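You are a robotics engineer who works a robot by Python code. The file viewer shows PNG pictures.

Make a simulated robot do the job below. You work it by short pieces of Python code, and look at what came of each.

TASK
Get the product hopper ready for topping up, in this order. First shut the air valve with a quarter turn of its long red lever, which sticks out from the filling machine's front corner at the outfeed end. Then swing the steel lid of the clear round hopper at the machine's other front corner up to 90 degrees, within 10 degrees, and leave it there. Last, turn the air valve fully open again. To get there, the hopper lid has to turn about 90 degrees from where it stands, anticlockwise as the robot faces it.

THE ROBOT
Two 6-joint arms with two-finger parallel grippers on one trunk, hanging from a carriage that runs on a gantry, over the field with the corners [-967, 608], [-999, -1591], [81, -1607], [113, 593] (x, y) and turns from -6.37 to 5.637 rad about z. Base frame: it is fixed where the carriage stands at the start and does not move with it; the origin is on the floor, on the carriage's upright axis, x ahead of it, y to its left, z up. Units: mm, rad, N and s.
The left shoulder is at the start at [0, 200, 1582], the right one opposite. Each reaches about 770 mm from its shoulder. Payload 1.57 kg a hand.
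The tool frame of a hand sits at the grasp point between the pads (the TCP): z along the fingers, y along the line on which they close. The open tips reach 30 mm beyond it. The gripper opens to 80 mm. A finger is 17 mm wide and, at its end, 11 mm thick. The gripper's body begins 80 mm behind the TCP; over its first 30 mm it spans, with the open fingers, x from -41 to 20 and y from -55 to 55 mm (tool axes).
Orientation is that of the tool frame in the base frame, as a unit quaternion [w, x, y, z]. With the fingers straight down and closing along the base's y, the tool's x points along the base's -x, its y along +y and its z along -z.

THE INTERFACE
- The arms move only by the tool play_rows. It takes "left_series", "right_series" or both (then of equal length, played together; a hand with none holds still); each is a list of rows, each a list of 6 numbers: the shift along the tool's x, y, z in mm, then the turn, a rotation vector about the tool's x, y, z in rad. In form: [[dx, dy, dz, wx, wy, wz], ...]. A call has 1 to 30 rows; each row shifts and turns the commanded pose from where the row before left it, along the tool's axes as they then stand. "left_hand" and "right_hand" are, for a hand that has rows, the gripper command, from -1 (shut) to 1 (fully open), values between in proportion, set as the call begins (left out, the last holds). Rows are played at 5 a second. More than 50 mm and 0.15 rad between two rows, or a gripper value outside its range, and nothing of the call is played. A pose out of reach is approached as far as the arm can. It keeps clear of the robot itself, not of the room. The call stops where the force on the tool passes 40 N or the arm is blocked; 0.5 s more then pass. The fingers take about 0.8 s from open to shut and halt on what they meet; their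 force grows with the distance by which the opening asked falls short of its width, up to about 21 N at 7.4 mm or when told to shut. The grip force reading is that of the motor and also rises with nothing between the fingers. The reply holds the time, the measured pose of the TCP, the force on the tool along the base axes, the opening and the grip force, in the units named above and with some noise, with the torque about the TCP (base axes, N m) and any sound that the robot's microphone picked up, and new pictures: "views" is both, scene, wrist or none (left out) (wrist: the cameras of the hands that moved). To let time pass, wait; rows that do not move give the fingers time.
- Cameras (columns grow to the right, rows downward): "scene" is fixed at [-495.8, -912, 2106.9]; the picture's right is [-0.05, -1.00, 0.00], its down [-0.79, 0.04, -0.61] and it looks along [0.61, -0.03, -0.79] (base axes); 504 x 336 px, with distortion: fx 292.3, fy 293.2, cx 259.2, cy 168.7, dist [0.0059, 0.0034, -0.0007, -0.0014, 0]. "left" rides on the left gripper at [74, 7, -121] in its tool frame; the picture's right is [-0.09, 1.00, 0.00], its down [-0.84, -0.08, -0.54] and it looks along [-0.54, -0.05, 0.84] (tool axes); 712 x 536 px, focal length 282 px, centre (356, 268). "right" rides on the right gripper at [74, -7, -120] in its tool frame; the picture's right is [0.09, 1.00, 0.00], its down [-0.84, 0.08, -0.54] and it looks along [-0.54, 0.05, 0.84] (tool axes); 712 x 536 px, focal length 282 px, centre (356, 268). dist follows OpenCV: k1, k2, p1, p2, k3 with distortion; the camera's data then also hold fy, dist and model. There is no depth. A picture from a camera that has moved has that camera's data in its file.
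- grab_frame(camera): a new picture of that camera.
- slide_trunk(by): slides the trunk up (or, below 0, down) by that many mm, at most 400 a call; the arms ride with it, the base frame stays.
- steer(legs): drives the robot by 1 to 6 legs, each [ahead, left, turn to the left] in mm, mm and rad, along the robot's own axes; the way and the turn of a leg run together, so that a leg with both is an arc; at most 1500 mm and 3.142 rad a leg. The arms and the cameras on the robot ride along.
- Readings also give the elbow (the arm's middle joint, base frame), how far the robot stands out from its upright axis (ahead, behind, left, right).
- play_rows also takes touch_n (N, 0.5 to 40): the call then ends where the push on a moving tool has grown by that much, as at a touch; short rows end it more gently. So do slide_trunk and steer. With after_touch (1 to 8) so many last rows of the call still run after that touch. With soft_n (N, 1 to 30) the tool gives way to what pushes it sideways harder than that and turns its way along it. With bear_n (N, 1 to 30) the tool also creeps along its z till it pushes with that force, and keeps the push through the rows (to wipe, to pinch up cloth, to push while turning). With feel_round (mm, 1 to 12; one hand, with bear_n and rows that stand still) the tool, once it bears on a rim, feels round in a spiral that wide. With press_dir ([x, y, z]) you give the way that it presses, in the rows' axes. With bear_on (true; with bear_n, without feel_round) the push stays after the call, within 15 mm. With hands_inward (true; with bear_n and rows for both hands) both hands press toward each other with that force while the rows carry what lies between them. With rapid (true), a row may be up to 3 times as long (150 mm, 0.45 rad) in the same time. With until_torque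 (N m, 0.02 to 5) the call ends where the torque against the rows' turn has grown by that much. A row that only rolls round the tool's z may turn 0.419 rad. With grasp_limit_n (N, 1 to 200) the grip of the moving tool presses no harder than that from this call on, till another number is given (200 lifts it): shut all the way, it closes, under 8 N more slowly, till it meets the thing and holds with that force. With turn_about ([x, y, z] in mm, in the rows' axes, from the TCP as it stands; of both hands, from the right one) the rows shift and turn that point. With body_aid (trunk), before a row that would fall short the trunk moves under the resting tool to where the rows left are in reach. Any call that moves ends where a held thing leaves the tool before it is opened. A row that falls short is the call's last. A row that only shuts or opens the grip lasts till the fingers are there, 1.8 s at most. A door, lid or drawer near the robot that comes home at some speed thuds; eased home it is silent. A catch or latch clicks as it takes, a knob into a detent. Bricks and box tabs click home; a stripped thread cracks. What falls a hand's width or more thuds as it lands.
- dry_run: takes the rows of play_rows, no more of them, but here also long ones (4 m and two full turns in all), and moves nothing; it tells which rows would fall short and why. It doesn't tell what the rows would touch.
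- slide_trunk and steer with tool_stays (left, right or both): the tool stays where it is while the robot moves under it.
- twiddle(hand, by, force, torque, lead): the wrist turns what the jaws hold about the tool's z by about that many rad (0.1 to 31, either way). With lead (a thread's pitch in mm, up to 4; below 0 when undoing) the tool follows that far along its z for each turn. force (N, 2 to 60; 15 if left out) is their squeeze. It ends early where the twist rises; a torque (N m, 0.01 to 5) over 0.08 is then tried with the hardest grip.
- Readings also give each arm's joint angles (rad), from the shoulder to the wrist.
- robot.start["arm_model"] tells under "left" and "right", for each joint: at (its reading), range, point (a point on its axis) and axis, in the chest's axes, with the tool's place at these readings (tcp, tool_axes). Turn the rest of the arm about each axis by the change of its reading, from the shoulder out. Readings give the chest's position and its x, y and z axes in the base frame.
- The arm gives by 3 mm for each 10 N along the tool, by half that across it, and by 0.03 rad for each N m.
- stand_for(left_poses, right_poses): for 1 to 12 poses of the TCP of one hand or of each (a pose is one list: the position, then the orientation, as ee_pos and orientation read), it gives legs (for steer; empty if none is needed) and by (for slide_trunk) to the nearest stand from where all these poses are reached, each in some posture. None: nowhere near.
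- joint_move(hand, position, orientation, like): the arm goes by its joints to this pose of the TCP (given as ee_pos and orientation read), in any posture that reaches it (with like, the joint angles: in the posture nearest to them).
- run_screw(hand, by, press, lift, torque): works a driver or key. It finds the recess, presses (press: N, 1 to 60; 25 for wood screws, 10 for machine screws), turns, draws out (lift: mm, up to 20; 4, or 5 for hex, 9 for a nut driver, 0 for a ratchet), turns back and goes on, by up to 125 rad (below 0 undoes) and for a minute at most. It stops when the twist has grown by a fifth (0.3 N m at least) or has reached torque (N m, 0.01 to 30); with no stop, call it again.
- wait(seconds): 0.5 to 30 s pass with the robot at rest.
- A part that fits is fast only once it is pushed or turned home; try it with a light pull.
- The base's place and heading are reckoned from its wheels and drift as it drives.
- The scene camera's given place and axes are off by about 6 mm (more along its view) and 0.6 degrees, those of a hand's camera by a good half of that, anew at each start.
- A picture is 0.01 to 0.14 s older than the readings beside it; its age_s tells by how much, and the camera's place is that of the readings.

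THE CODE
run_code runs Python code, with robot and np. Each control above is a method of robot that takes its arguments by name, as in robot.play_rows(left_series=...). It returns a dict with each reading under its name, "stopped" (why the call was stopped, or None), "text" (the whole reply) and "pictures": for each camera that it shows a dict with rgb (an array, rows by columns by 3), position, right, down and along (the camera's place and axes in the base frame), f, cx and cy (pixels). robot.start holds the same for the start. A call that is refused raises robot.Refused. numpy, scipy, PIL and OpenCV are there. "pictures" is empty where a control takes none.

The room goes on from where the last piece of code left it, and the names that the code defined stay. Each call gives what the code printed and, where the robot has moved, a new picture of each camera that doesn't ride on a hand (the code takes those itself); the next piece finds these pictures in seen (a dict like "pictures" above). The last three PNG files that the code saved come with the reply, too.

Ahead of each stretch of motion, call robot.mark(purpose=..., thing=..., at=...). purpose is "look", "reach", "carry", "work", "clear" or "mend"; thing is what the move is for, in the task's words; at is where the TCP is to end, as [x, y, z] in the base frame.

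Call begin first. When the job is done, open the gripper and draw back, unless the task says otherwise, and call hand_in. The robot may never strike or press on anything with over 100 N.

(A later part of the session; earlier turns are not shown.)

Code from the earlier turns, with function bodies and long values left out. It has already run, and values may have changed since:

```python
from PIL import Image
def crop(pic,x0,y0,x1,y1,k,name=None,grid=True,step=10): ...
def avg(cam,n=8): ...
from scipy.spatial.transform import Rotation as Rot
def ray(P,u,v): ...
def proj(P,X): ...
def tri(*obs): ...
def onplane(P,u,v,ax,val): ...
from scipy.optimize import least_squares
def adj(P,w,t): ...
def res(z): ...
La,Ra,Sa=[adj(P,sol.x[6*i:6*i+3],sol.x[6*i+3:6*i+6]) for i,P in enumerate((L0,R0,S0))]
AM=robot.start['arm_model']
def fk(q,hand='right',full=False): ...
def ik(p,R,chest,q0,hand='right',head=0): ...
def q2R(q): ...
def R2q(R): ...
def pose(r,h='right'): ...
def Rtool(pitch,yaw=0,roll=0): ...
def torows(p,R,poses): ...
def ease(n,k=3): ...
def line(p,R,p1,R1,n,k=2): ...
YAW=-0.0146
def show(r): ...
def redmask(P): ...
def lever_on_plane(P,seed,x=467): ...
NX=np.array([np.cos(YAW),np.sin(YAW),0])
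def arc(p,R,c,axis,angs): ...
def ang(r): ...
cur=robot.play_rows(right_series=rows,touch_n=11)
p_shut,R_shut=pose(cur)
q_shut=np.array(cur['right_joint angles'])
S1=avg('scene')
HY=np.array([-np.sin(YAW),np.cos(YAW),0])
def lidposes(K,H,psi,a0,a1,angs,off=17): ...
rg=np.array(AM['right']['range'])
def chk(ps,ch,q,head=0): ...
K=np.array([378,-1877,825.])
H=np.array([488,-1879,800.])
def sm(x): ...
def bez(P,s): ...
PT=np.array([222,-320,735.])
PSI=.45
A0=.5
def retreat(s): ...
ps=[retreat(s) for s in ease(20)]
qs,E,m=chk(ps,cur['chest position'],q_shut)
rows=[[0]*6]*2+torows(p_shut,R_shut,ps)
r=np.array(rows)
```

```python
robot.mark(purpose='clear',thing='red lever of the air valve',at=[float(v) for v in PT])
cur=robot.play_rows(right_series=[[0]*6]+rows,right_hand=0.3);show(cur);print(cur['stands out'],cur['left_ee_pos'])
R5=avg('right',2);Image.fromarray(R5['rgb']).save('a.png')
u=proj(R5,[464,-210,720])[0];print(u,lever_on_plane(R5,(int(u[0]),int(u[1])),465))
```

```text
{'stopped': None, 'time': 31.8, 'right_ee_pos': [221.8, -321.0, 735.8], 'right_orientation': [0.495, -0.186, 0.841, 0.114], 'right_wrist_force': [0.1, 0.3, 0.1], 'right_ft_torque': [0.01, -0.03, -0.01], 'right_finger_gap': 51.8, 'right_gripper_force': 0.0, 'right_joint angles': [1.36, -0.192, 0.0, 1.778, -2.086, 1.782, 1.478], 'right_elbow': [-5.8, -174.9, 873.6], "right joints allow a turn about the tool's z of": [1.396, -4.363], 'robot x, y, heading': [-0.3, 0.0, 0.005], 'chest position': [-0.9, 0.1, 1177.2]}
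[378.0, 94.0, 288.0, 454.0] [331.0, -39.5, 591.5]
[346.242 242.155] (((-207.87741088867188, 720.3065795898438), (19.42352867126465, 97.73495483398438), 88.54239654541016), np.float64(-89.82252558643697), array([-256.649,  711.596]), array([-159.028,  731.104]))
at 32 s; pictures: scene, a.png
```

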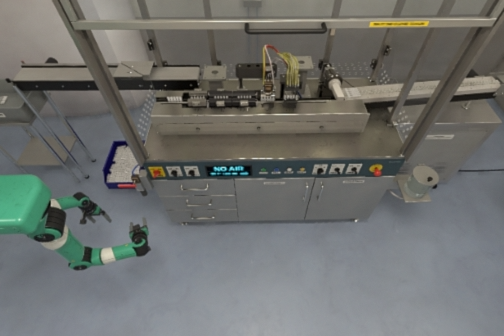

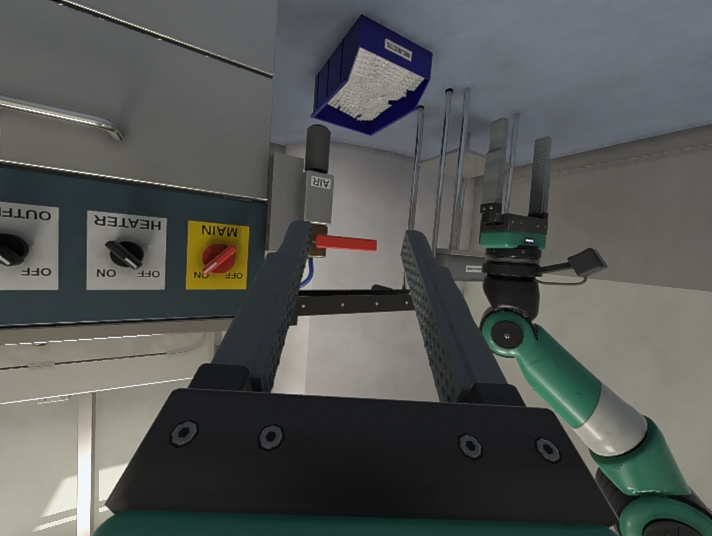

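```python
q_transit=cur['right_joint angles']
robot.mark(purpose='reach',thing='steel lid of the hopper',at=[365,-1883,833])
cur=robot.slide_trunk(by=150);show(cur)
cur=robot.steer(legs=[[-10,-1470,0]]);show(cur)
R6=avg('right',4);Image.fromarray(R6['rgb']).save('a.png')
L6=avg('left',4);Image.fromarray(L6['rgb']).save('b.png')
```

```text
{'stopped': None, 'time': 34.0, 'right_ee_pos': [222.3, -320.3, 884.8], 'right_orientation': [0.495, -0.186, 0.841, 0.114], 'right_wrist_force': [0.5, 0.1, 0.0], 'right_ft_torque': [0.03, -0.01, 0.01], 'right_finger_gap': 51.8, 'right_gripper_force': 0.0, 'right_joint angles': [1.358, -0.19, 0.0, 1.773, -2.086, 1.778, 1.475], 'right_elbow': [-6.4, -175.1, 1021.4], 'robot x, y, heading': [-0.3, 0.0, 0.005], 'chest position': [0.1, -0.4, 1328.1]}
{'stopped': None, 'time': 41.3, 'right_ee_pos': [192.6, -1760.5, 886.0], 'right_orientation': [0.496, -0.179, 0.843, 0.109], 'right_wrist_force': [-0.5, -0.4, -0.6], 'right_ft_torque': [0.04, 0.01, -0.03], 'right_finger_gap': 51.8, 'right_gripper_force': 0.1, 'right_joint angles': [1.358, -0.192, 0.0, 1.778, -2.086, 1.78, 1.48], 'right_elbow': [-31.1, -1609.9, 1024.6], 'robot x, y, heading': [-22.7, -1433.1, -0.016], 'chest position': [-23.6, -1436.4, 1327.5]}
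at 41 s; pictures: scene, a.png, b.png
```

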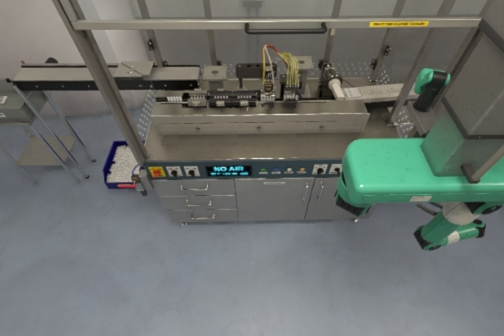

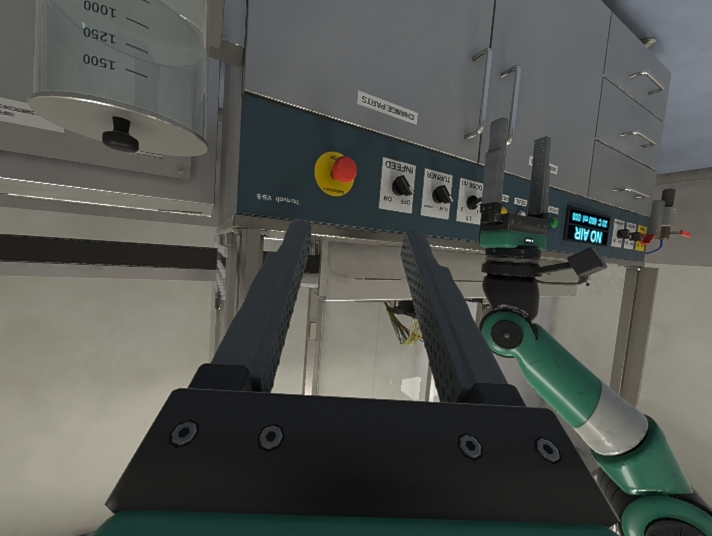

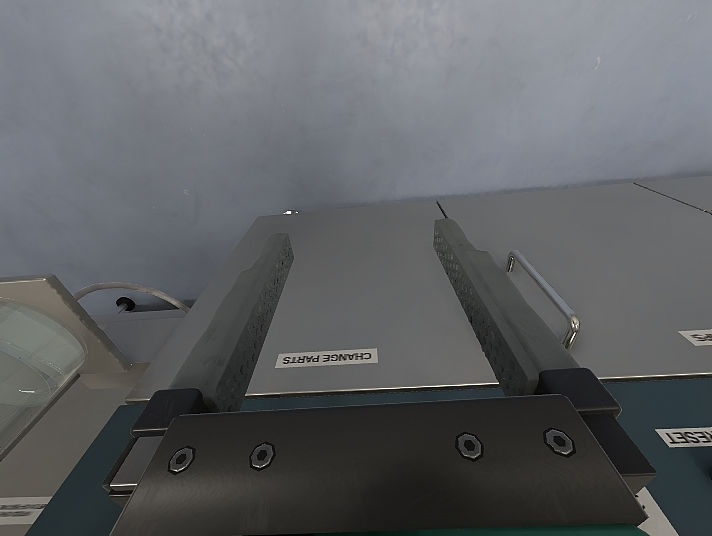

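```python
crop(R6,10,60,250,190,6,'a.png')
print('knob',tri((R6,120.5,141),(Sa,429.6,178.3)))
print('estop',tri((R6,345,169),(Sa,377,172)))
print('panel corner',tri((R6,243,91),(Sa,395,176)),tri((R6,243,91),(L6,123,404)))
print('label',tri((R6,387,107.5),(L6,326.5,357.5)),tri((R6,387,107.5),(Sa,353.5,181.5)))
print(cur['left_ee_pos'])
```

```text
knob (array([  399.711, -1900.784,   796.541]), [2.8, 2.8])
estop (array([  485.432, -1643.065,   754.416]), [0.6, 0.6])
panel corner (array([  515.803, -1793.46 ,   667.053]), [2.5, 2.5]) (array([  529.206, -1794.91 ,   667.04 ]), [3.8, 3.8])
label (array([  534.178, -1547.266,   615.268]), [1.5, 1.5]) (array([  521.564, -1551.223,   617.557]), [3.2, 3.2])
[308.7, -1480.0, 740.5]
at 41 s; pictures: a.png
```

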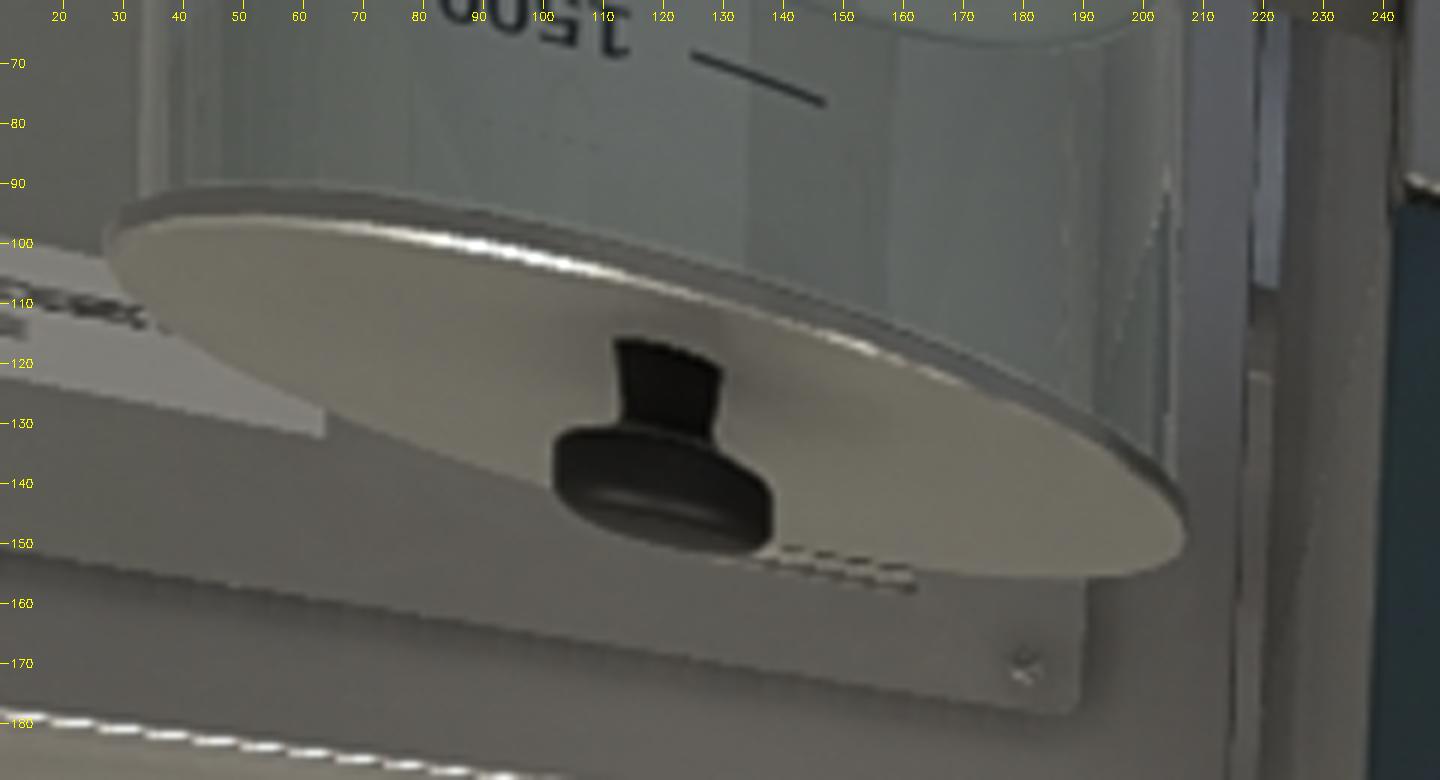

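```python
K=np.array([405,-1902,796.]);H=np.array([520,-1904,774.])
for bx,hd in ((55,0),(70,0),(70,.08)):
  for zs in (1290,1327):
    for psi in (.35,.45):
      for a0,a1 in ((.5,.0),(.5,-.12)):
        qs,E,m=chk(lidposes(K,H,psi,a0,a1,np.linspace(0,np.pi/2+.03,7)),[bx,-1598,zs],[.9,0,0,1.6,-1.4,1.3,1.2],head=hd)
        print(bx,hd,zs,psi,a0,a1,round(E,1),m,qs[-1][[0,1,3,4,5,6]])
```

```text
55 0 1290 0.35 0.5 0.0 9.8 [1.005 1.024 0.216 0.04  0.189 0.22 ] [ 0.366  1.14   0.251 -2.822  1.5    2.763]
55 0 1290 0.35 0.5 -0.12 0.0 [1.005 1.054 0.631 0.084 0.222 0.185] [ 0.386  0.943  0.666 -2.779  1.633  2.817]
55 0 1290 0.45 0.5 0.0 16.8 [0.978 1.037 0.216 0.124 0.185 0.279] [ 0.404  1.127  0.251 -2.738  1.515  2.723]
55 0 1290 0.45 0.5 -0.12 0.0 [0.978 1.093 0.311 0.174 0.234 0.257] [ 0.426  1.071  0.346 -2.688  1.509  2.717]
55 0 1327 0.35 0.5 0.0 18.5 [1.005 1.09  0.216 0.04  0.315 0.258] [ 0.364  1.074  0.251 -2.822  1.405  2.744]
55 0 1327 0.35 0.5 -0.12 1.3 [1.005 1.105 0.216 0.092 0.351 0.266] [ 0.385  1.059  0.251 -2.771  1.349  2.711]
55 0 1327 0.45 0.5 0.0 25.7 [0.978 1.101 0.216 0.123 0.307 0.303] [ 0.402  1.063  0.251 -2.739  1.423  2.699]
55 0 1327 0.45 0.5 -0.12 9.0 [0.978 1.118 0.216 0.178 0.353 0.333] [ 0.424  1.046  0.251 -2.684  1.368  2.666]
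70 0 1290 0.35 0.5 0.0 0.9 [0.953 1.023 0.216 0.04  0.139 0.212] [ 0.377  1.134  0.251 -2.822  1.531  2.75 ]
70 0 1290 0.35 0.5 -0.12 0.0 [0.953 1.023 0.74  0.087 0.177 0.159] [ 0.397  0.85   0.859 -2.775  1.731  2.843]
70 0 1290 0.45 0.5 0.0 8.1 [0.93  1.043 0.216 0.123 0.147 0.265] [ 0.416  1.121  0.251 -2.739  1.546  2.709]
70 0 1290 0.45 0.5 -0.12 0.0 [0.93  1.091 0.665 0.175 0.185 0.212] [ 0.439  0.908  0.7   -2.687  1.686  2.79 ]
70 0 1327 0.35 0.5 0.0 9.7 [0.953 1.075 0.216 0.04  0.27  0.267] [ 0.376  1.068  0.251 -2.822  1.435  2.731]
70 0 1327 0.35 0.5 -0.12 0.0 [0.953 1.075 0.619 0.083 0.304 0.224] [ 0.397  0.873  0.654 -2.78   1.561  2.778]
70 0 1327 0.45 0.5 0.0 17.1 [0.93  1.108 0.216 0.122 0.267 0.317] [ 0.415  1.056  0.251 -2.74   1.453  2.685]
70 0 1327 0.45 0.5 -0.12 0.4 [0.93  1.124 0.216 0.179 0.311 0.32 ] [ 0.439  1.04   0.251 -2.683  1.4    2.65 ]
70 0.08 1290 0.35 0.5 0.0 0.0 [0.812 0.995 0.648 0.044 0.088 0.19 ] [ 0.47   0.937  0.683 -2.818  1.761  2.812]
70 0.08 1290 0.35 0.5 -0.12 0.0 [0.812 0.995 0.697 0.093 0.133 0.144] [ 0.492  0.775  1.011 -2.77   1.808  2.857]
70 0.08 1290 0.45 0.5 0.0 0.0 [0.793 1.063 0.36  0.123 0.1   0.254] [ 0.511  1.051  0.395 -2.739  1.649  2.725]
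70 0.08 1290 0.45 0.5 -0.12 0.0 [0.793 1.063 0.792 0.181 0.139 0.184] [ 0.534  0.818  0.885 -2.681  1.778  2.818]
70 0.08 1327 0.35 0.5 0.0 0.6 [0.812 1.045 0.216 0.04  0.216 0.263] [ 0.47   1.061  0.251 -2.823  1.466  2.715]
70 0.08 1327 0.35 0.5 -0.12 0.0 [0.812 1.045 0.818 0.084 0.258 0.202] [ 0.492  0.776  0.853 -2.779  1.661  2.8  ]
70 0.08 1327 0.45 0.5 0.0 8.3 [0.793 1.115 0.216 0.121 0.229 0.325] [ 0.51   1.049  0.251 -2.741  1.484  2.669]
70 0.08 1327 0.45 0.5 -0.12 0.0 [0.793 1.115 0.644 0.171 0.261 0.264] [ 0.534  0.842  0.679 -2.691  1.615  2.738]
at 41 s; pictures: none, as the robot has not moved
```

```python
robot.mark(purpose='reach',thing='steel lid of the hopper',at=[391,-1908,804])
cur=robot.steer(legs=[[87,-169,0.11]]);show(cur)
R7=avg('right',4);Image.fromarray(R7['rgb']).save('a.png')
L7=avg('left',4);Image.fromarray(L7['rgb']).save('b.png')
```

```text
{'stopped': None, 'time': 43.1, 'right_ee_pos': [322.8, -1902.0, 886.1], 'right_orientation': [0.489, -0.226, 0.831, 0.137], 'right_wrist_force': [-0.4, 0.1, 0.1], 'right_ft_torque': [-0.01, 0.02, 0.0], 'right_finger_gap': 51.8, 'right_gripper_force': 0.1, 'right_joint angles': [1.358, -0.192, 0.0, 1.778, -2.086, 1.78, 1.48], 'right_elbow': [82.5, -1776.3, 1025.8], 'robot x, y, heading': [66.6, -1601.6, 0.096], 'chest position': [69.6, -1603.5, 1328.1]}
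at 43 s; pictures: scene, a.png, b.png
```

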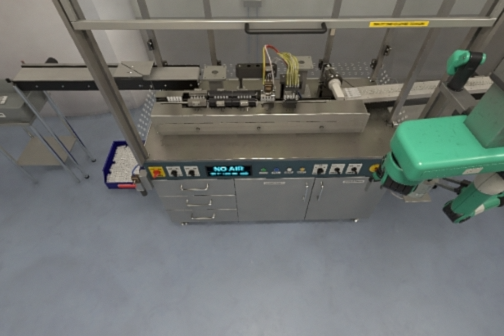

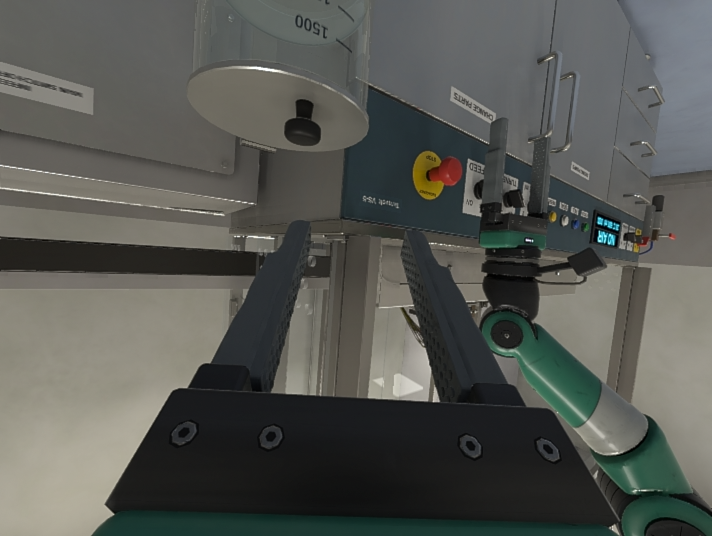

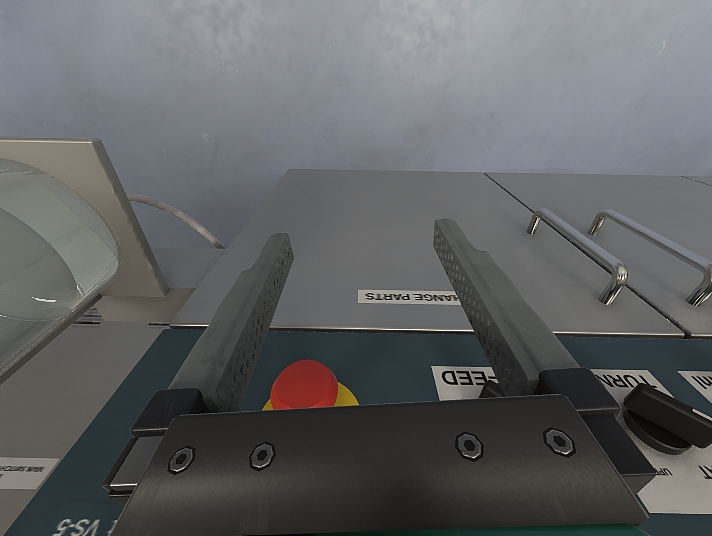

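```python
crop(R7,175,45,385,170,7,'a.png')
print('knob',tri((R6,120.5,141),(R7,303,131.5)))
print('stem foot',tri((R6,121,119.5),(R7,304.5,104)))
print('estop',tri((R6,345,169),(R7,452,171)),tri((R7,452,171),(L7,304,381)))
print(R6['position'],R7['position'])
```

```text
knob (array([  399.097, -1902.874,   798.598]), [0.3, 0.3])
stem foot (array([  399.431, -1902.871,   779.583]), [0.3, 0.3])
estop (array([  473.537, -1648.707,   758.4  ]), [0.0, 0.0]) (array([  481.173, -1640.044,   755.859]), [0.9, 0.9])
[   66.1 -1825.3   879.9] [  202.8 -1979.9   879.8]
at 43 s; pictures: a.png
```

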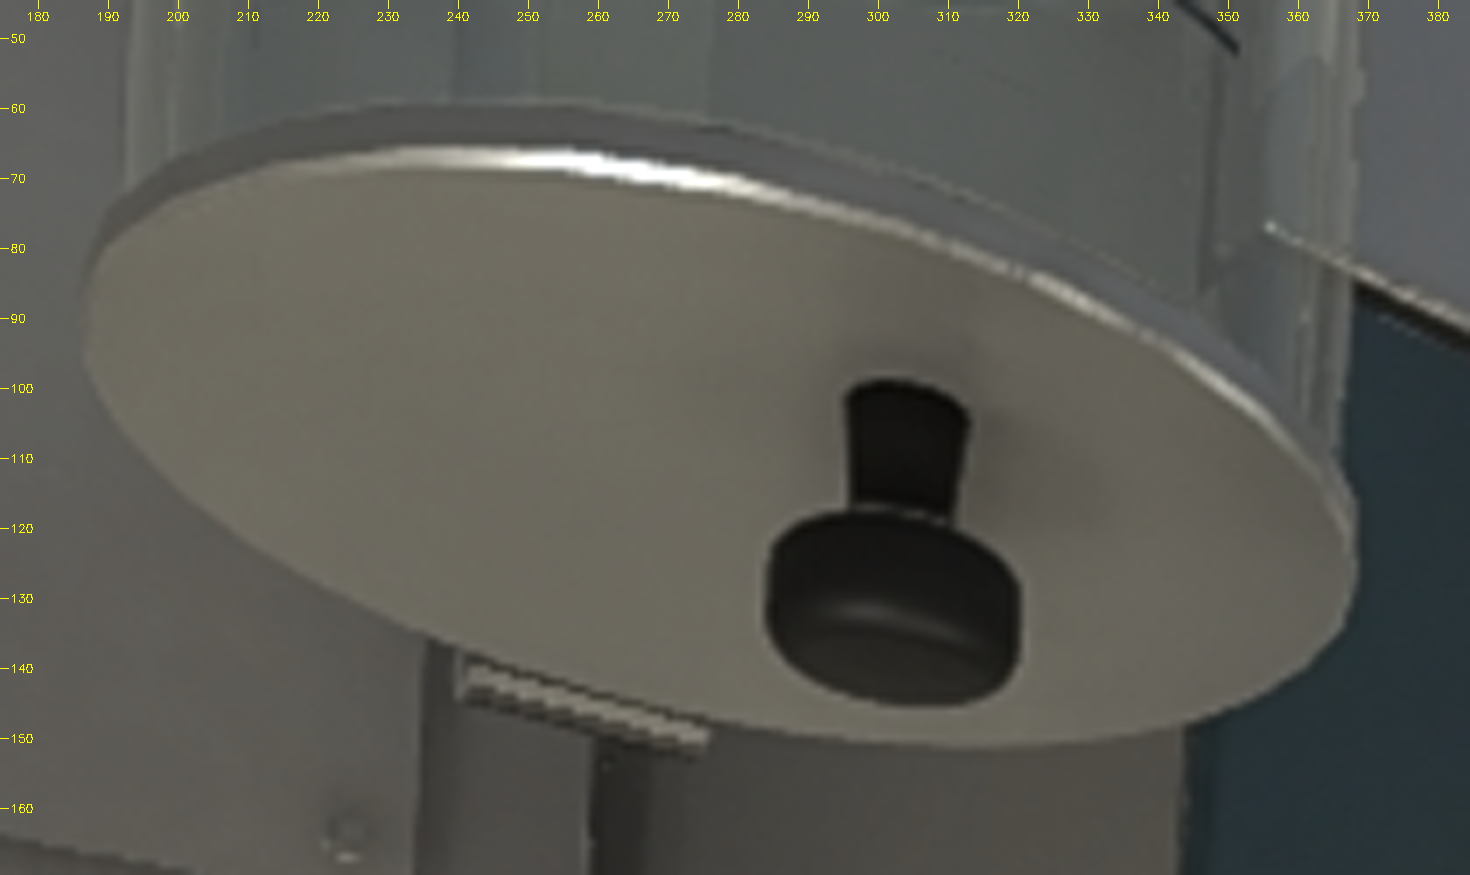

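```python
def circ(P,pts,z):
    X=np.array([onplane(P,u,v,2,z) for u,v in pts])[:,:2]
    s=least_squares(lambda c:np.linalg.norm(X-c[:2],axis=1)-c[2],np.r_[X.mean(0),60]);return s.x,np.round(s.fun,1)
e7=[(187,95),(190,79),(205,70),(240,66.5),(270,69),(300,76),(330,88),(355,107),(368,126),(362,139),(344,148),(318,151),(290,149.5),(235,135.5),(210,123),(195,109)]
e6=[(27.5,101),(40,95.5),(60,95.5),(90,100),(120,107),(160,119.5),(190,133),(207,148),(190,155.5),(170,155),(100,140),(64,127),(40,113)]
for z in (778.5,779.5):print(circ(R7,e7,z),circ(R6,e6,z))
print('hinge end',tri((R7,276,150.5),(R6,162,156.5)))
for z in (774,777,780):print(z,onplane(R7,241,141.5,2,z),onplane(R7,276,150.5,2,z))
print('knob dia',36/282.5*((np.array([399,-1903,798.6])-R7['position'])@R7['along']))
print('panel top corner',tri((R7,341,218),(R6,236,214)))
print('post',onplane(R7,354,237,2,830),onplane(R7,370,238,2,830),onplane(R7,381,238,2,830))
a=crop(R7,290,190,420,400,4);b=crop(R6,200,190,330,400,4);Image.fromarray(np.hstack([a,b])).save('a.png')
```

```text
(array([  440.762, -1903.835,    69.295]), array([-0.7,  0.6,  0.9,  0. ,  0.1,  0.1, -0.1, -1.8,  0.6,  0.7,  0.8, -0.5, -0.6,  0.3,  0.7, -1.1])) (array([  437.639, -1903.03 ,    68.361]), array([ 1.2,  1.4,  1.5,  0.5, -0.4, -0.8, -1.3, -0.5,  0.4,  1.9, -0.3, -1. , -2.7]))
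(array([  438.413, -1904.585,    68.611]), array([-0.7,  0.6,  0.9,  0. ,  0.1,  0.1, -0.1, -1.7,  0.6,  0.6,  0.8, -0.5, -0.6,  0.3,  0.7, -1.1])) (array([  433.975, -1902.264,    67.687]), array([ 1.2,  1.4,  1.5,  0.5, -0.4, -0.8, -1.3, -0.5,  0.4,  1.9, -0.3, -1. , -2.7]))
hinge end (array([  512.396, -1887.334,   780.192]), [0.1, 0.1])
774 [  532.363 -1918.998   774.   ] [  532.088 -1881.426   774.   ]
777 [  523.019 -1920.725   777.   ] [  522.751 -1884.219   777.   ]
780 [  513.674 -1922.452   780.   ] [  513.414 -1887.011   780.   ]
knob dia 25.52957394690266
panel top corner (array([  520.901, -1796.753,   840.911]), [0.5, 0.5])
post [ 1135.867 -1378.348   830.   ] [ 1087.914 -1335.789   830.   ] [ 1013.523 -1340.808   830.   ]
at 43 s; pictures: a.png
```

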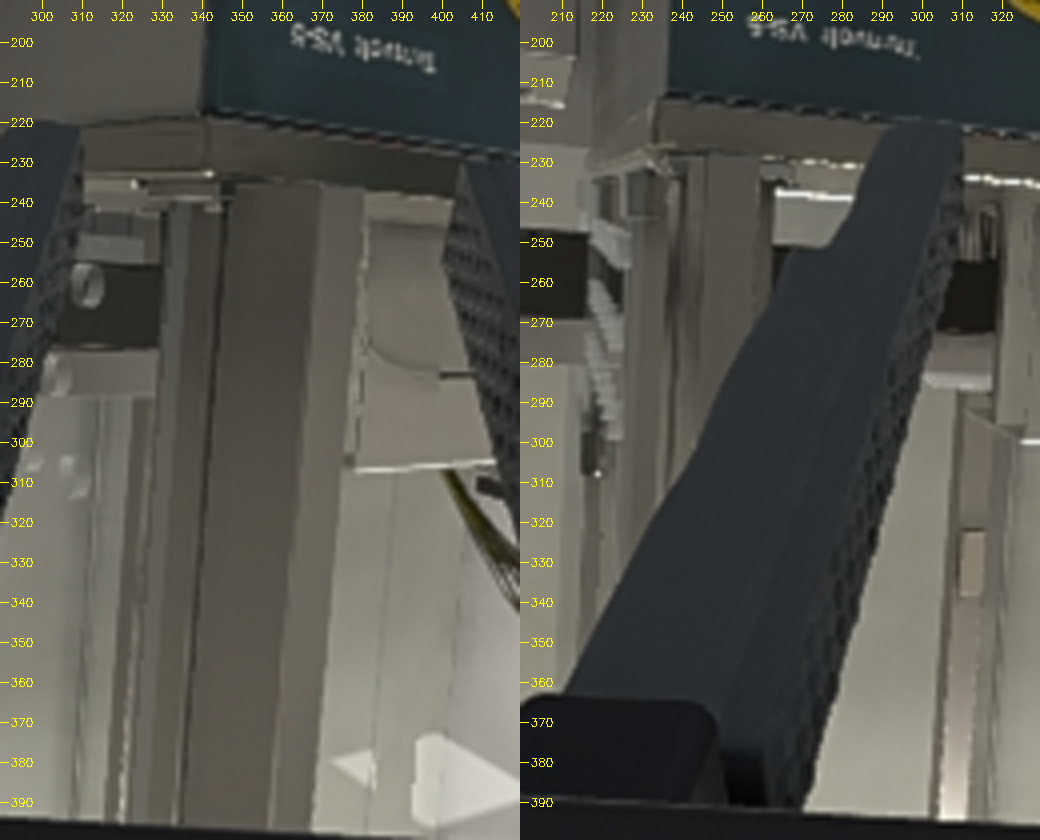

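```python
K=np.array([399.5,-1903,798.6]);H=np.array([513,-1904.6,779.])
ch=np.array(cur['chest position']);hd=cur['robot x, y, heading'][2];qc=cur['right_joint angles']
p0,Rs=pose(cur);print(ik(p0,Rs,ch,qc,head=hd-0.005),qc)
for zs in (1328,1300):
  for psi in (.38,.45):
    for a0,a1 in ((.2,0),(.2,-.08),(.35,-.08)):
        ps=lidposes(K,H,psi,a0,a1,np.linspace(0,np.pi/2+.03,7));a,b=ps[-1];ps.append((a-50*b[:,2],b))
        qs,E,m=chk(ps,[ch[0],ch[1],zs],qc,head=hd-.005)
        print(zs,psi,a0,a1,round(E,1),m,qs[-2][[0,1,3,4,5,6]],qs[-1][[0,1,3,4,5,6]])
```

```text
(array([ 1.344, -0.19 ,  0.   ,  1.777, -2.084,  1.772,  1.485]), 1.5187659726428585e-13) [1.358, -0.192, 0.0, 1.778, -2.086, 1.78, 1.48]
1328 0.38 0.2 0 0.0 [0.658 1.054 0.533 0.063 0.174 0.213] [ 0.493  0.916  0.568 -2.8    1.653  2.76 ] [ 0.527  0.933  0.731 -2.794  1.833  2.789]
1328 0.38 0.2 -0.08 0.0 [0.658 1.057 0.744 0.096 0.121 0.174] [ 0.508  0.781  0.845 -2.767  1.715  2.799] [ 0.546  0.807  0.989 -2.755  1.886  2.828]
1328 0.38 0.35 -0.08 0.0 [0.706 1.04  0.818 0.097 0.12  0.173] [ 0.509  0.778  0.853 -2.766  1.716  2.8  ] [ 0.547  0.804  0.996 -2.753  1.887  2.829]
1328 0.45 0.2 0 0.9 [0.654 1.112 0.216 0.118 0.198 0.275] [ 0.522  1.047  0.251 -2.742  1.515  2.667] [ 0.561  1.008  0.535 -2.744  1.759  2.727]
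1328 0.45 0.2 -0.08 0.0 [0.654 1.115 0.636 0.155 0.154 0.213] [ 0.538  0.825  0.727 -2.708  1.684  2.756] [ 0.581  0.847  0.873 -2.698  1.853  2.789]
1328 0.45 0.35 -0.08 0.0 [0.698 1.094 0.701 0.156 0.152 0.211] [ 0.539  0.821  0.736 -2.706  1.685  2.758] [ 0.582  0.843  0.881 -2.697  1.855  2.791]
1300 0.38 0.2 0 0.0 [0.658 1.019 0.722 0.071 0.065 0.171] [ 0.493  0.882  0.759 -2.791  1.8    2.813] [ 0.527  0.934  0.845 -2.781  1.942  2.831]
1300 0.38 0.2 -0.08 0.0 [0.658 1.02  0.722 0.105 0.028 0.133] [ 0.508  0.778  0.971 -2.757  1.828  2.845] [ 0.546  0.825  1.072 -2.74   1.979  2.869]
1300 0.38 0.35 -0.08 0.0 [0.706 1.016 0.724 0.106 0.027 0.132] [ 0.509  0.774  0.977 -2.756  1.828  2.846] [ 0.547  0.822  1.079 -2.739  1.98   2.87 ]
1300 0.45 0.2 0 0.0 [0.654 1.075 0.588 0.127 0.104 0.216] [ 0.522  0.933  0.623 -2.735  1.756  2.768] [ 0.561  0.984  0.706 -2.729  1.894  2.786]
1300 0.45 0.2 -0.08 0.0 [0.654 1.076 0.795 0.165 0.056 0.163] [ 0.538  0.809  0.878 -2.698  1.806  2.814] [ 0.581  0.856  0.972 -2.682  1.951  2.839]
1300 0.45 0.35 -0.08 0.0 [0.698 1.069 0.797 0.166 0.055 0.161] [ 0.539  0.806  0.885 -2.696  1.807  2.816] [ 0.582  0.853  0.98  -2.681  1.952  2.841]
at 43 s; pictures: none, as the robot has not moved
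```

```python
PSI,A0,A1=.42,.3,-.08
Gk,Rk=lidposes(K,H,PSI,A0,A1,[0])[0]
robot.mark(purpose='reach',thing='steel lid of the hopper',at=[float(v) for v in Gk])
pre=Gk-38*Rk[:,2]
rows=torows(p0,Rs,line(p0,Rs,pre,Rk,6))
cur=robot.play_rows(right_series=rows);show(cur);print(pre)
R8=avg('right',4);Image.fromarray(R8['rgb']).save('a.png');crop(R8,280,130,440,250,8,'b.png');print(proj(R8,[K,K-[0,0,19.3]]))
```

```text
{'stopped': None, 'time': 45.0, 'right_ee_pos': [350.1, -1923.5, 814.3], 'right_orientation': [0.58, -0.163, 0.789, 0.119], 'right_wrist_force': [0.2, 0.4, -0.3], 'right_ft_torque': [-0.01, 0.0, 0.01], 'right_finger_gap': 51.8, 'right_gripper_force': 0.0, 'right_joint angles': [1.37, -0.023, 0.0, 1.089, -1.888, 1.517, 1.054], 'right_elbow': [95.6, -1828.3, 1022.6], "right joints allow a turn about the tool's z of": [1.92, -4.014], 'robot x, y, heading': [66.9, -1602.1, 0.096], 'chest position': [69.9, -1603.9, 1328.1]}
[  351.215 -1923.722   814.854]
[[354.87  219.925]
 [357.464 190.433]]
at 45 s; pictures: scene, a.png, b.png
```

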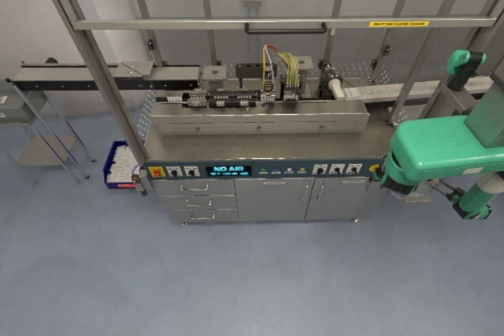

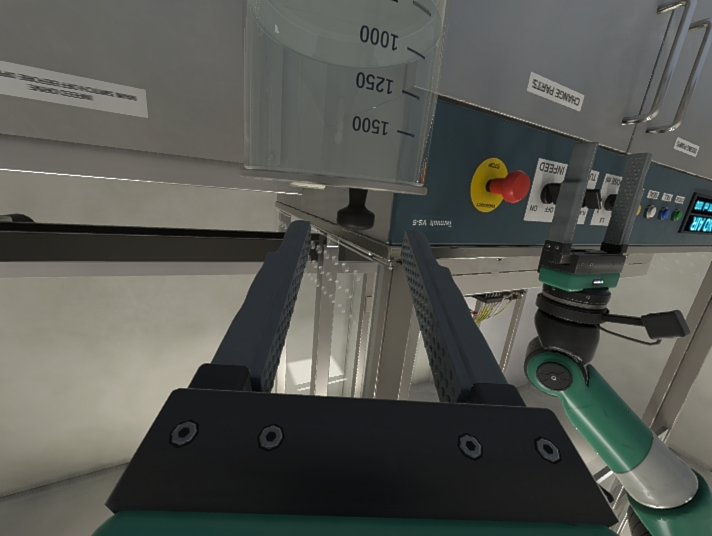

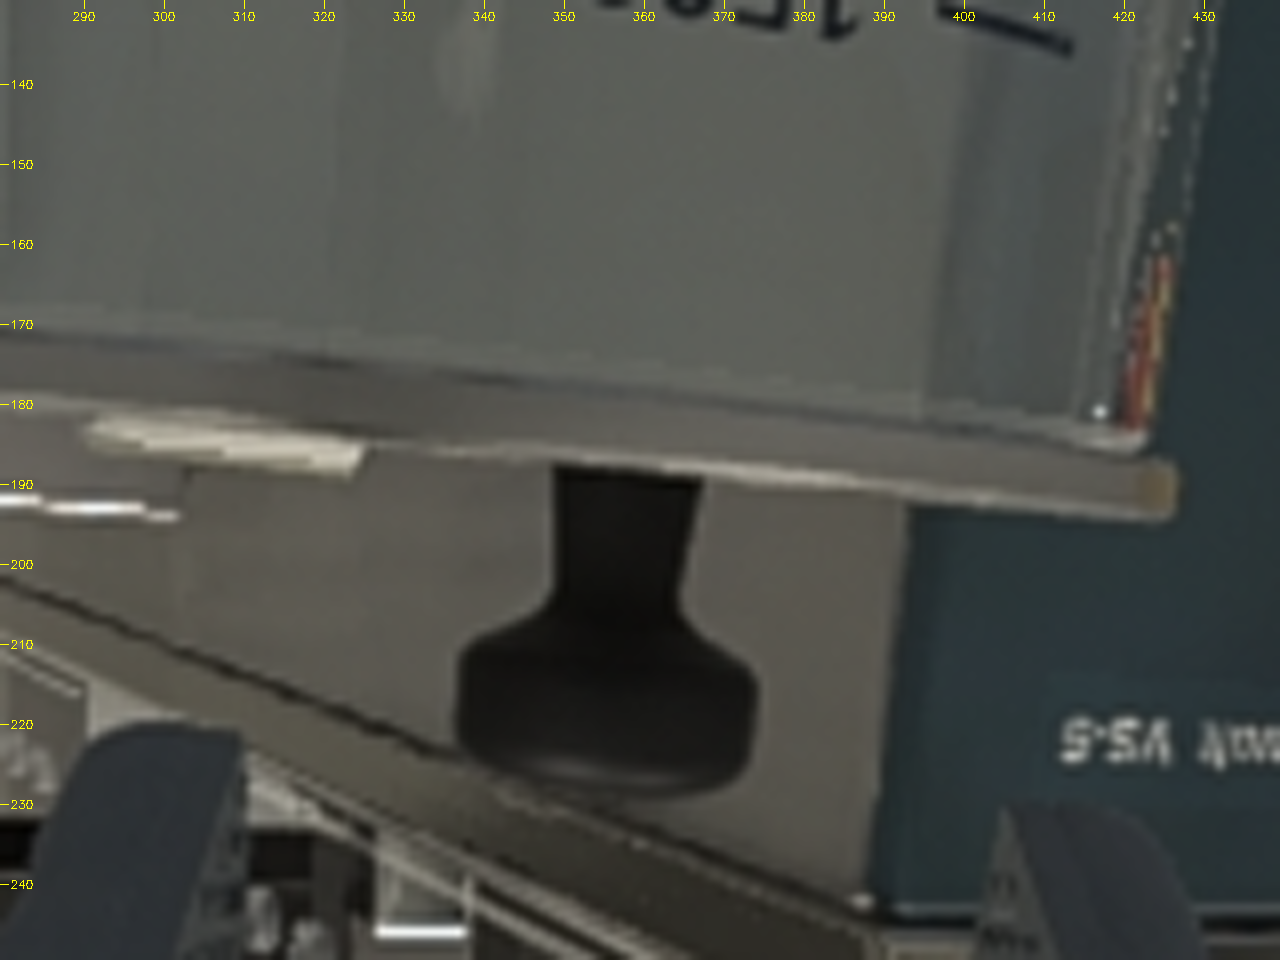

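```python
k2=tri((R8,355.5,218.5),(R7,303,131.5));print(k2,tri((R8,358,188),(R7,304.5,104)))
h1=tri((R8,325,185),(R7,276,150.5));h2=tri((R8,290.5,182),(R7,241,141.5));print(h1,h2,R8['position'])
K=k2[0]
Gk,Rk=lidposes(K,H,PSI,A0,A1,[0],off=16)[0]
p0,Rs=pose(cur)
cur=robot.play_rows(right_series=torows(p0,Rs,line(p0,Rs,Gk,Rk,4)));show(cur);print(Gk)
if not cur['stopped'] and np.linalg.norm(cur['right_wrist_force'])<3:
    cur=robot.play_rows(right_series=[[0]*6],right_hand=-1);show(cur)
R9=avg('right',4);Image.fromarray(R9['rgb']).save('a.png');crop(R9,280,170,440,290,8,'b.png');print(proj(R9,[K,K-[0,0,19.3]]))
```

```text
(array([  401.564, -1901.753,   797.863]), [0.1, 0.1]) (array([  403.521, -1901.04 ,   777.73 ]), [0.2, 0.2])
(array([  523.177, -1883.57 ,   776.743]), [0.5, 0.5]) (array([  522.442, -1920.334,   777.096]), [0.5, 0.5]) [  225.3 -1985.5   779.6]
{'stopped': None, 'time': 46.2, 'right_ee_pos': [387.6, -1909.2, 802.9], 'right_orientation': [0.579, -0.164, 0.79, 0.119], 'right_wrist_force': [0.8, 0.2, 0.8], 'right_ft_torque': [-0.03, -0.05, -0.01], 'right_finger_gap': 51.8, 'right_gripper_force': 0.0, 'right_joint angles': [1.18, 0.012, 0.0, 0.983, -1.789, 1.342, 1.031], 'right_elbow': [106.1, -1835.3, 1024.1], "right joints allow a turn about the tool's z of": [1.92, -4.014], 'robot x, y, heading': [66.9, -1602.1, 0.096], 'chest position': [69.9, -1603.9, 1328.1]}
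[  387.517 -1907.782   802.592]
{'stopped': None, 'time': 47.2, 'right_ee_pos': [387.5, -1908.8, 802.8], 'right_orientation': [0.581, -0.163, 0.788, 0.121], 'right_wrist_force': [-0.9, 1.3, 0.7], 'right_mean force': [-0.19, 0.83, 0.27], 'right_ft_torque': [-0.01, -0.03, 0.03], 'right_finger_gap': 25.2, 'right_gripper_force': 20.8, 'right_joint angles': [1.182, 0.017, 0.0, 0.97, -1.785, 1.346, 1.026], 'right_elbow': [109.8, -1835.1, 1026.5], "right joints allow a turn about the tool's z of": [1.92, -4.014], 'robot x, y, heading': [66.9, -1602.1, 0.096], 'chest position': [69.8, -1603.8, 1328.2]}
[[355.226 247.266]
 [358.34  211.83 ]]
at 47 s; pictures: scene, a.png, b.png
```

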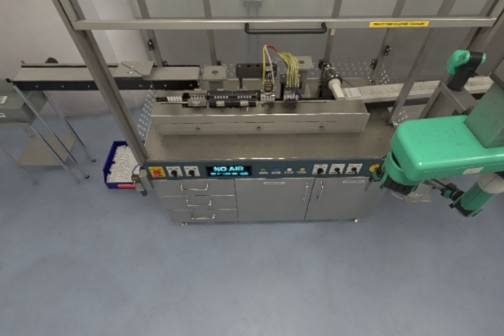

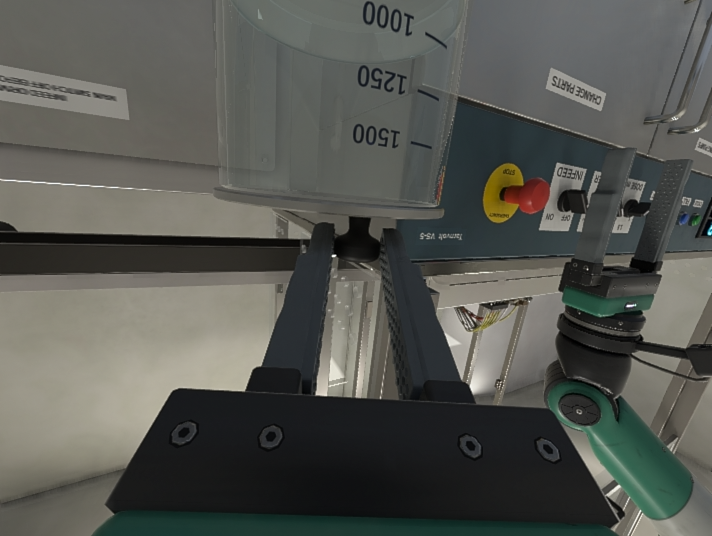

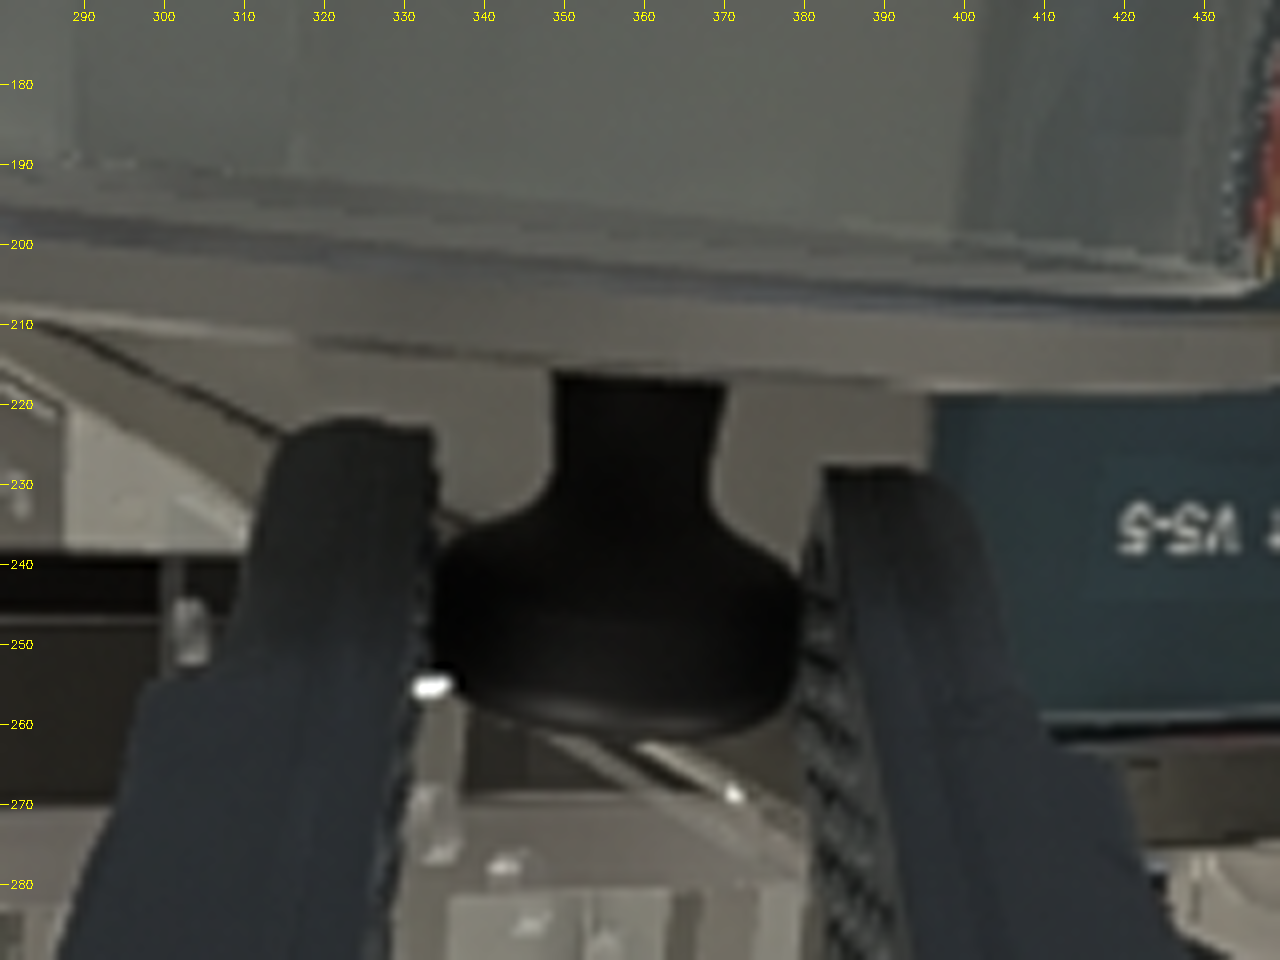

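```python
pk,Rk_=pose(cur)
Kg=pk+16*Rk_[:,2];print(Kg)
H=np.array([518,-1903.5,777.])
def lidp(t,H):
    Q=Rot.from_rotvec(HY*t).as_matrix();da=(A1-A0)*t/(np.pi/2)
    R=Q@Rk_@Rot.from_rotvec([0,da,0]).as_matrix();return H+Q@(Kg-H)-16*R[:,2],R
print(lidp(np.pi/2,H),lidposes(K,H,PSI,A0,A1,[np.pi/2],off=16))
full=[lidp(t,H) for t in ease(16)*np.radians(92)]
qs,E,m=chk(full,cur['chest position'],cur['right_joint angles'],head=.096);print(qs[-1],E,m)
t=robot.dry_run(right_series=torows(pk,Rk_,full))['text'];print(t)
if 'every row' in t:
    robot.mark(purpose='work',thing='steel lid of the hopper',at=[float(v) for v in lidp(np.pi/2,H)[0]])
    T1=np.radians(45)
    cur=robot.play_rows(right_series=torows(pk,Rk_,[lidp(t,H) for t in ease(9,1)*T1]),touch_n=16);show(cur)
    a,b=pose(cur);print('knob',a+16*b[:,2],'aim',lidp(T1,H)[0])
    R10=avg('right',4);Image.fromarray(R10['rgb']).save('a.png');crop(R10,280,170,440,290,8,'b.png')
```

```text
[  401.523 -1902.717   798.074]
(array([  537.682, -1911.258,   908.016]), array([[-0.996,  0.015,  0.086],
       [ 0.049,  0.912,  0.408],
       [-0.072,  0.411, -0.909]])) [(array([  537.488, -1910.242,   908.012]), array([[-0.996,  0.013,  0.086],
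       [ 0.047,  0.913,  0.405],
       [-0.073,  0.408, -0.91 ]]))]
[ 0.525  0.844  0.     0.699 -2.731  1.659  2.767] 2.2928351907685184e-11 [0.696 1.08  0.664 0.131 0.235 0.23 ]
every row is in reach
{'stopped': None, 'time': 52.0, 'right_ee_pos': [441.3, -1909.1, 886.4], 'right_orientation': [0.325, -0.079, 0.923, 0.19], 'right_wrist_force': [-3.1, -0.1, 1.5], 'right_ft_torque': [0.2, 0.13, 0.06], 'right_finger_gap': 25.2, 'right_gripper_force': 21.2, 'right_joint angles': [0.82, 0.091, 0.0, 1.702, -2.396, 1.573, 2.334], 'right_elbow': [133.0, -1840.3, 1028.7], "right joints allow a turn about the tool's z of": [0.698, -5.236], 'robot x, y, heading': [66.9, -1602.1, 0.096], 'chest position': [69.5, -1604.0, 1328.1]}
knob [  450.42  -1902.666   874.936] aim [  441.429 -1909.838   885.754]
at 52 s; pictures: scene, a.png, b.png
```

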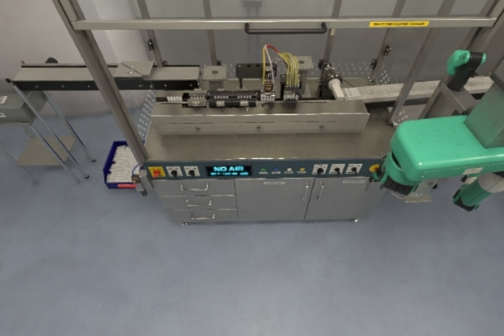

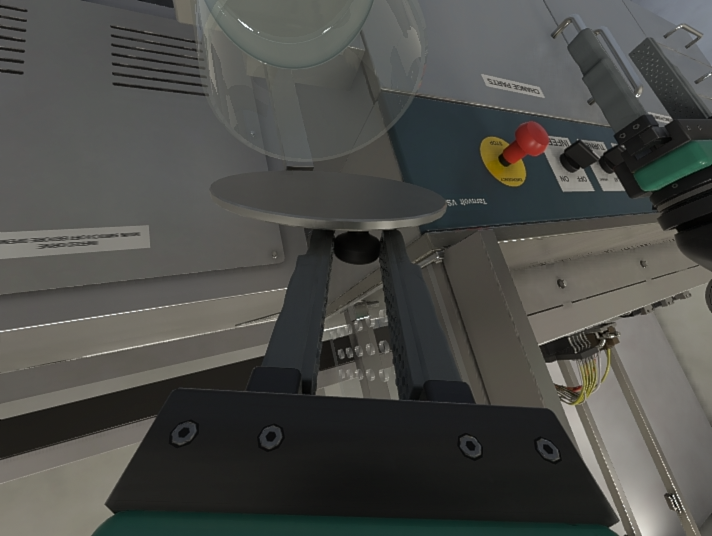

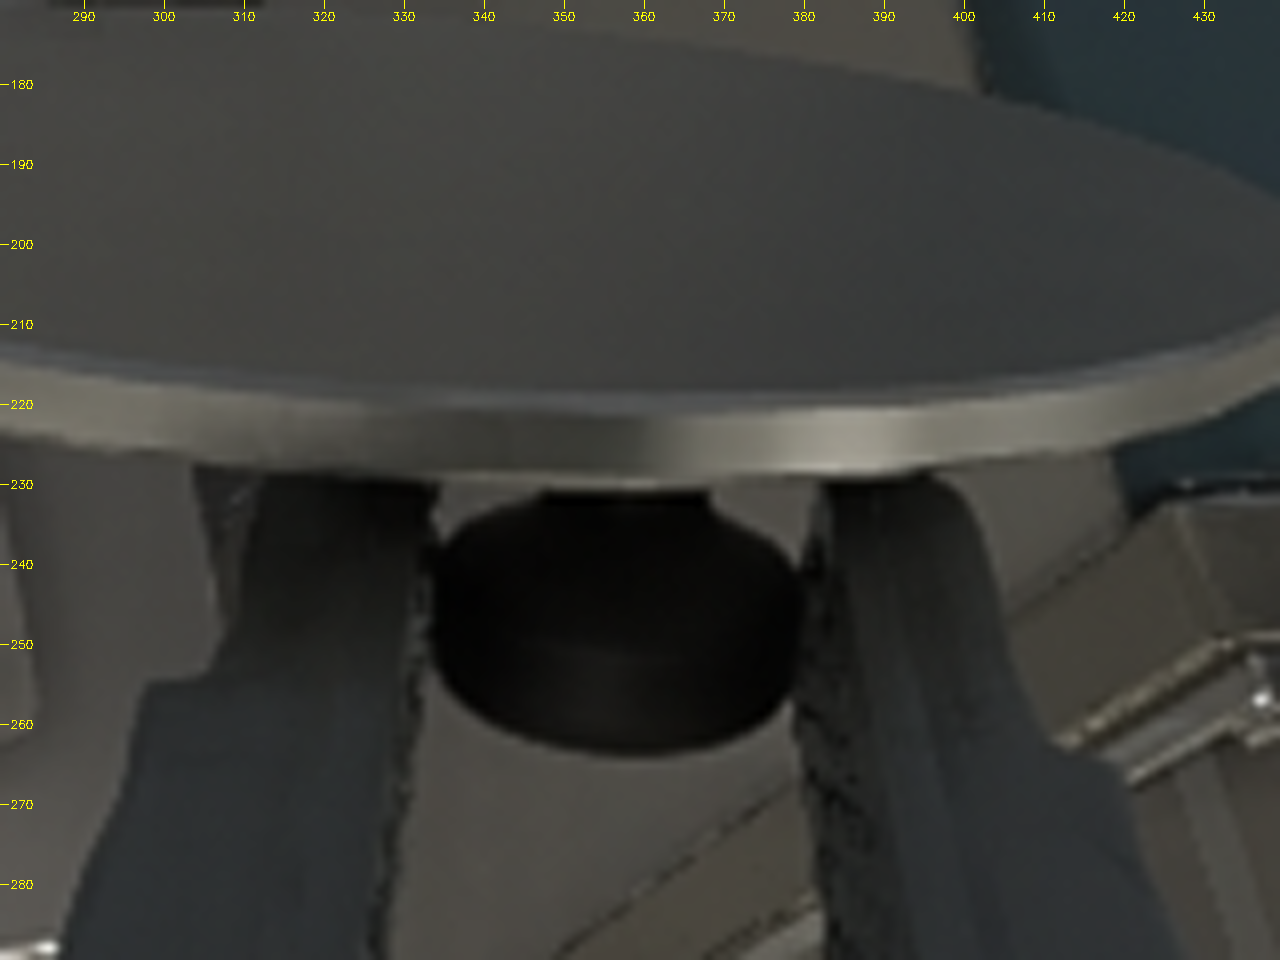

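```python
H2=np.array([519.5,-1903.2,777.])
T2=np.radians(91.5)
a,b=lidp(T1,H)
cur=robot.play_rows(right_series=torows(a,b,[lidp(T1+(T2-T1)*s,H+(H2-H)*min(1,2*s)) for s in ease(9,1)]),touch_n=12);show(cur)
a,b=pose(cur);print('knob',a+16*b[:,2],'aim',lidp(T2,H2)[0])
R11=avg('right',4);Image.fromarray(R11['rgb']).save('a.png');crop(R11,190,120,470,290,5,'b.png')
```

```text
{'stopped': None, 'time': 57.1, 'right_ee_pos': [546.0, -1911.8, 912.9], 'right_orientation': [0.035, 0.022, 0.977, 0.211], 'right_wrist_force': [0.4, -0.8, 2.8], 'right_ft_torque': [0.03, -0.07, 0.08], 'right_finger_gap': 25.2, 'right_gripper_force': 21.9, 'right_joint angles': [0.525, 0.834, 0.0, 0.738, -2.721, 1.674, 2.779], 'right_elbow': [315.6, -1904.3, 1150.2], "right joints allow a turn about the tool's z of": [0.175, -5.76], 'robot x, y, heading': [66.9, -1602.1, 0.096], 'chest position': [71.4, -1603.8, 1328.7]}
knob [  547.242 -1905.233   898.363] aim [  542.538 -1911.325   908.943]
at 57 s; pictures: scene, a.png, b.png
```

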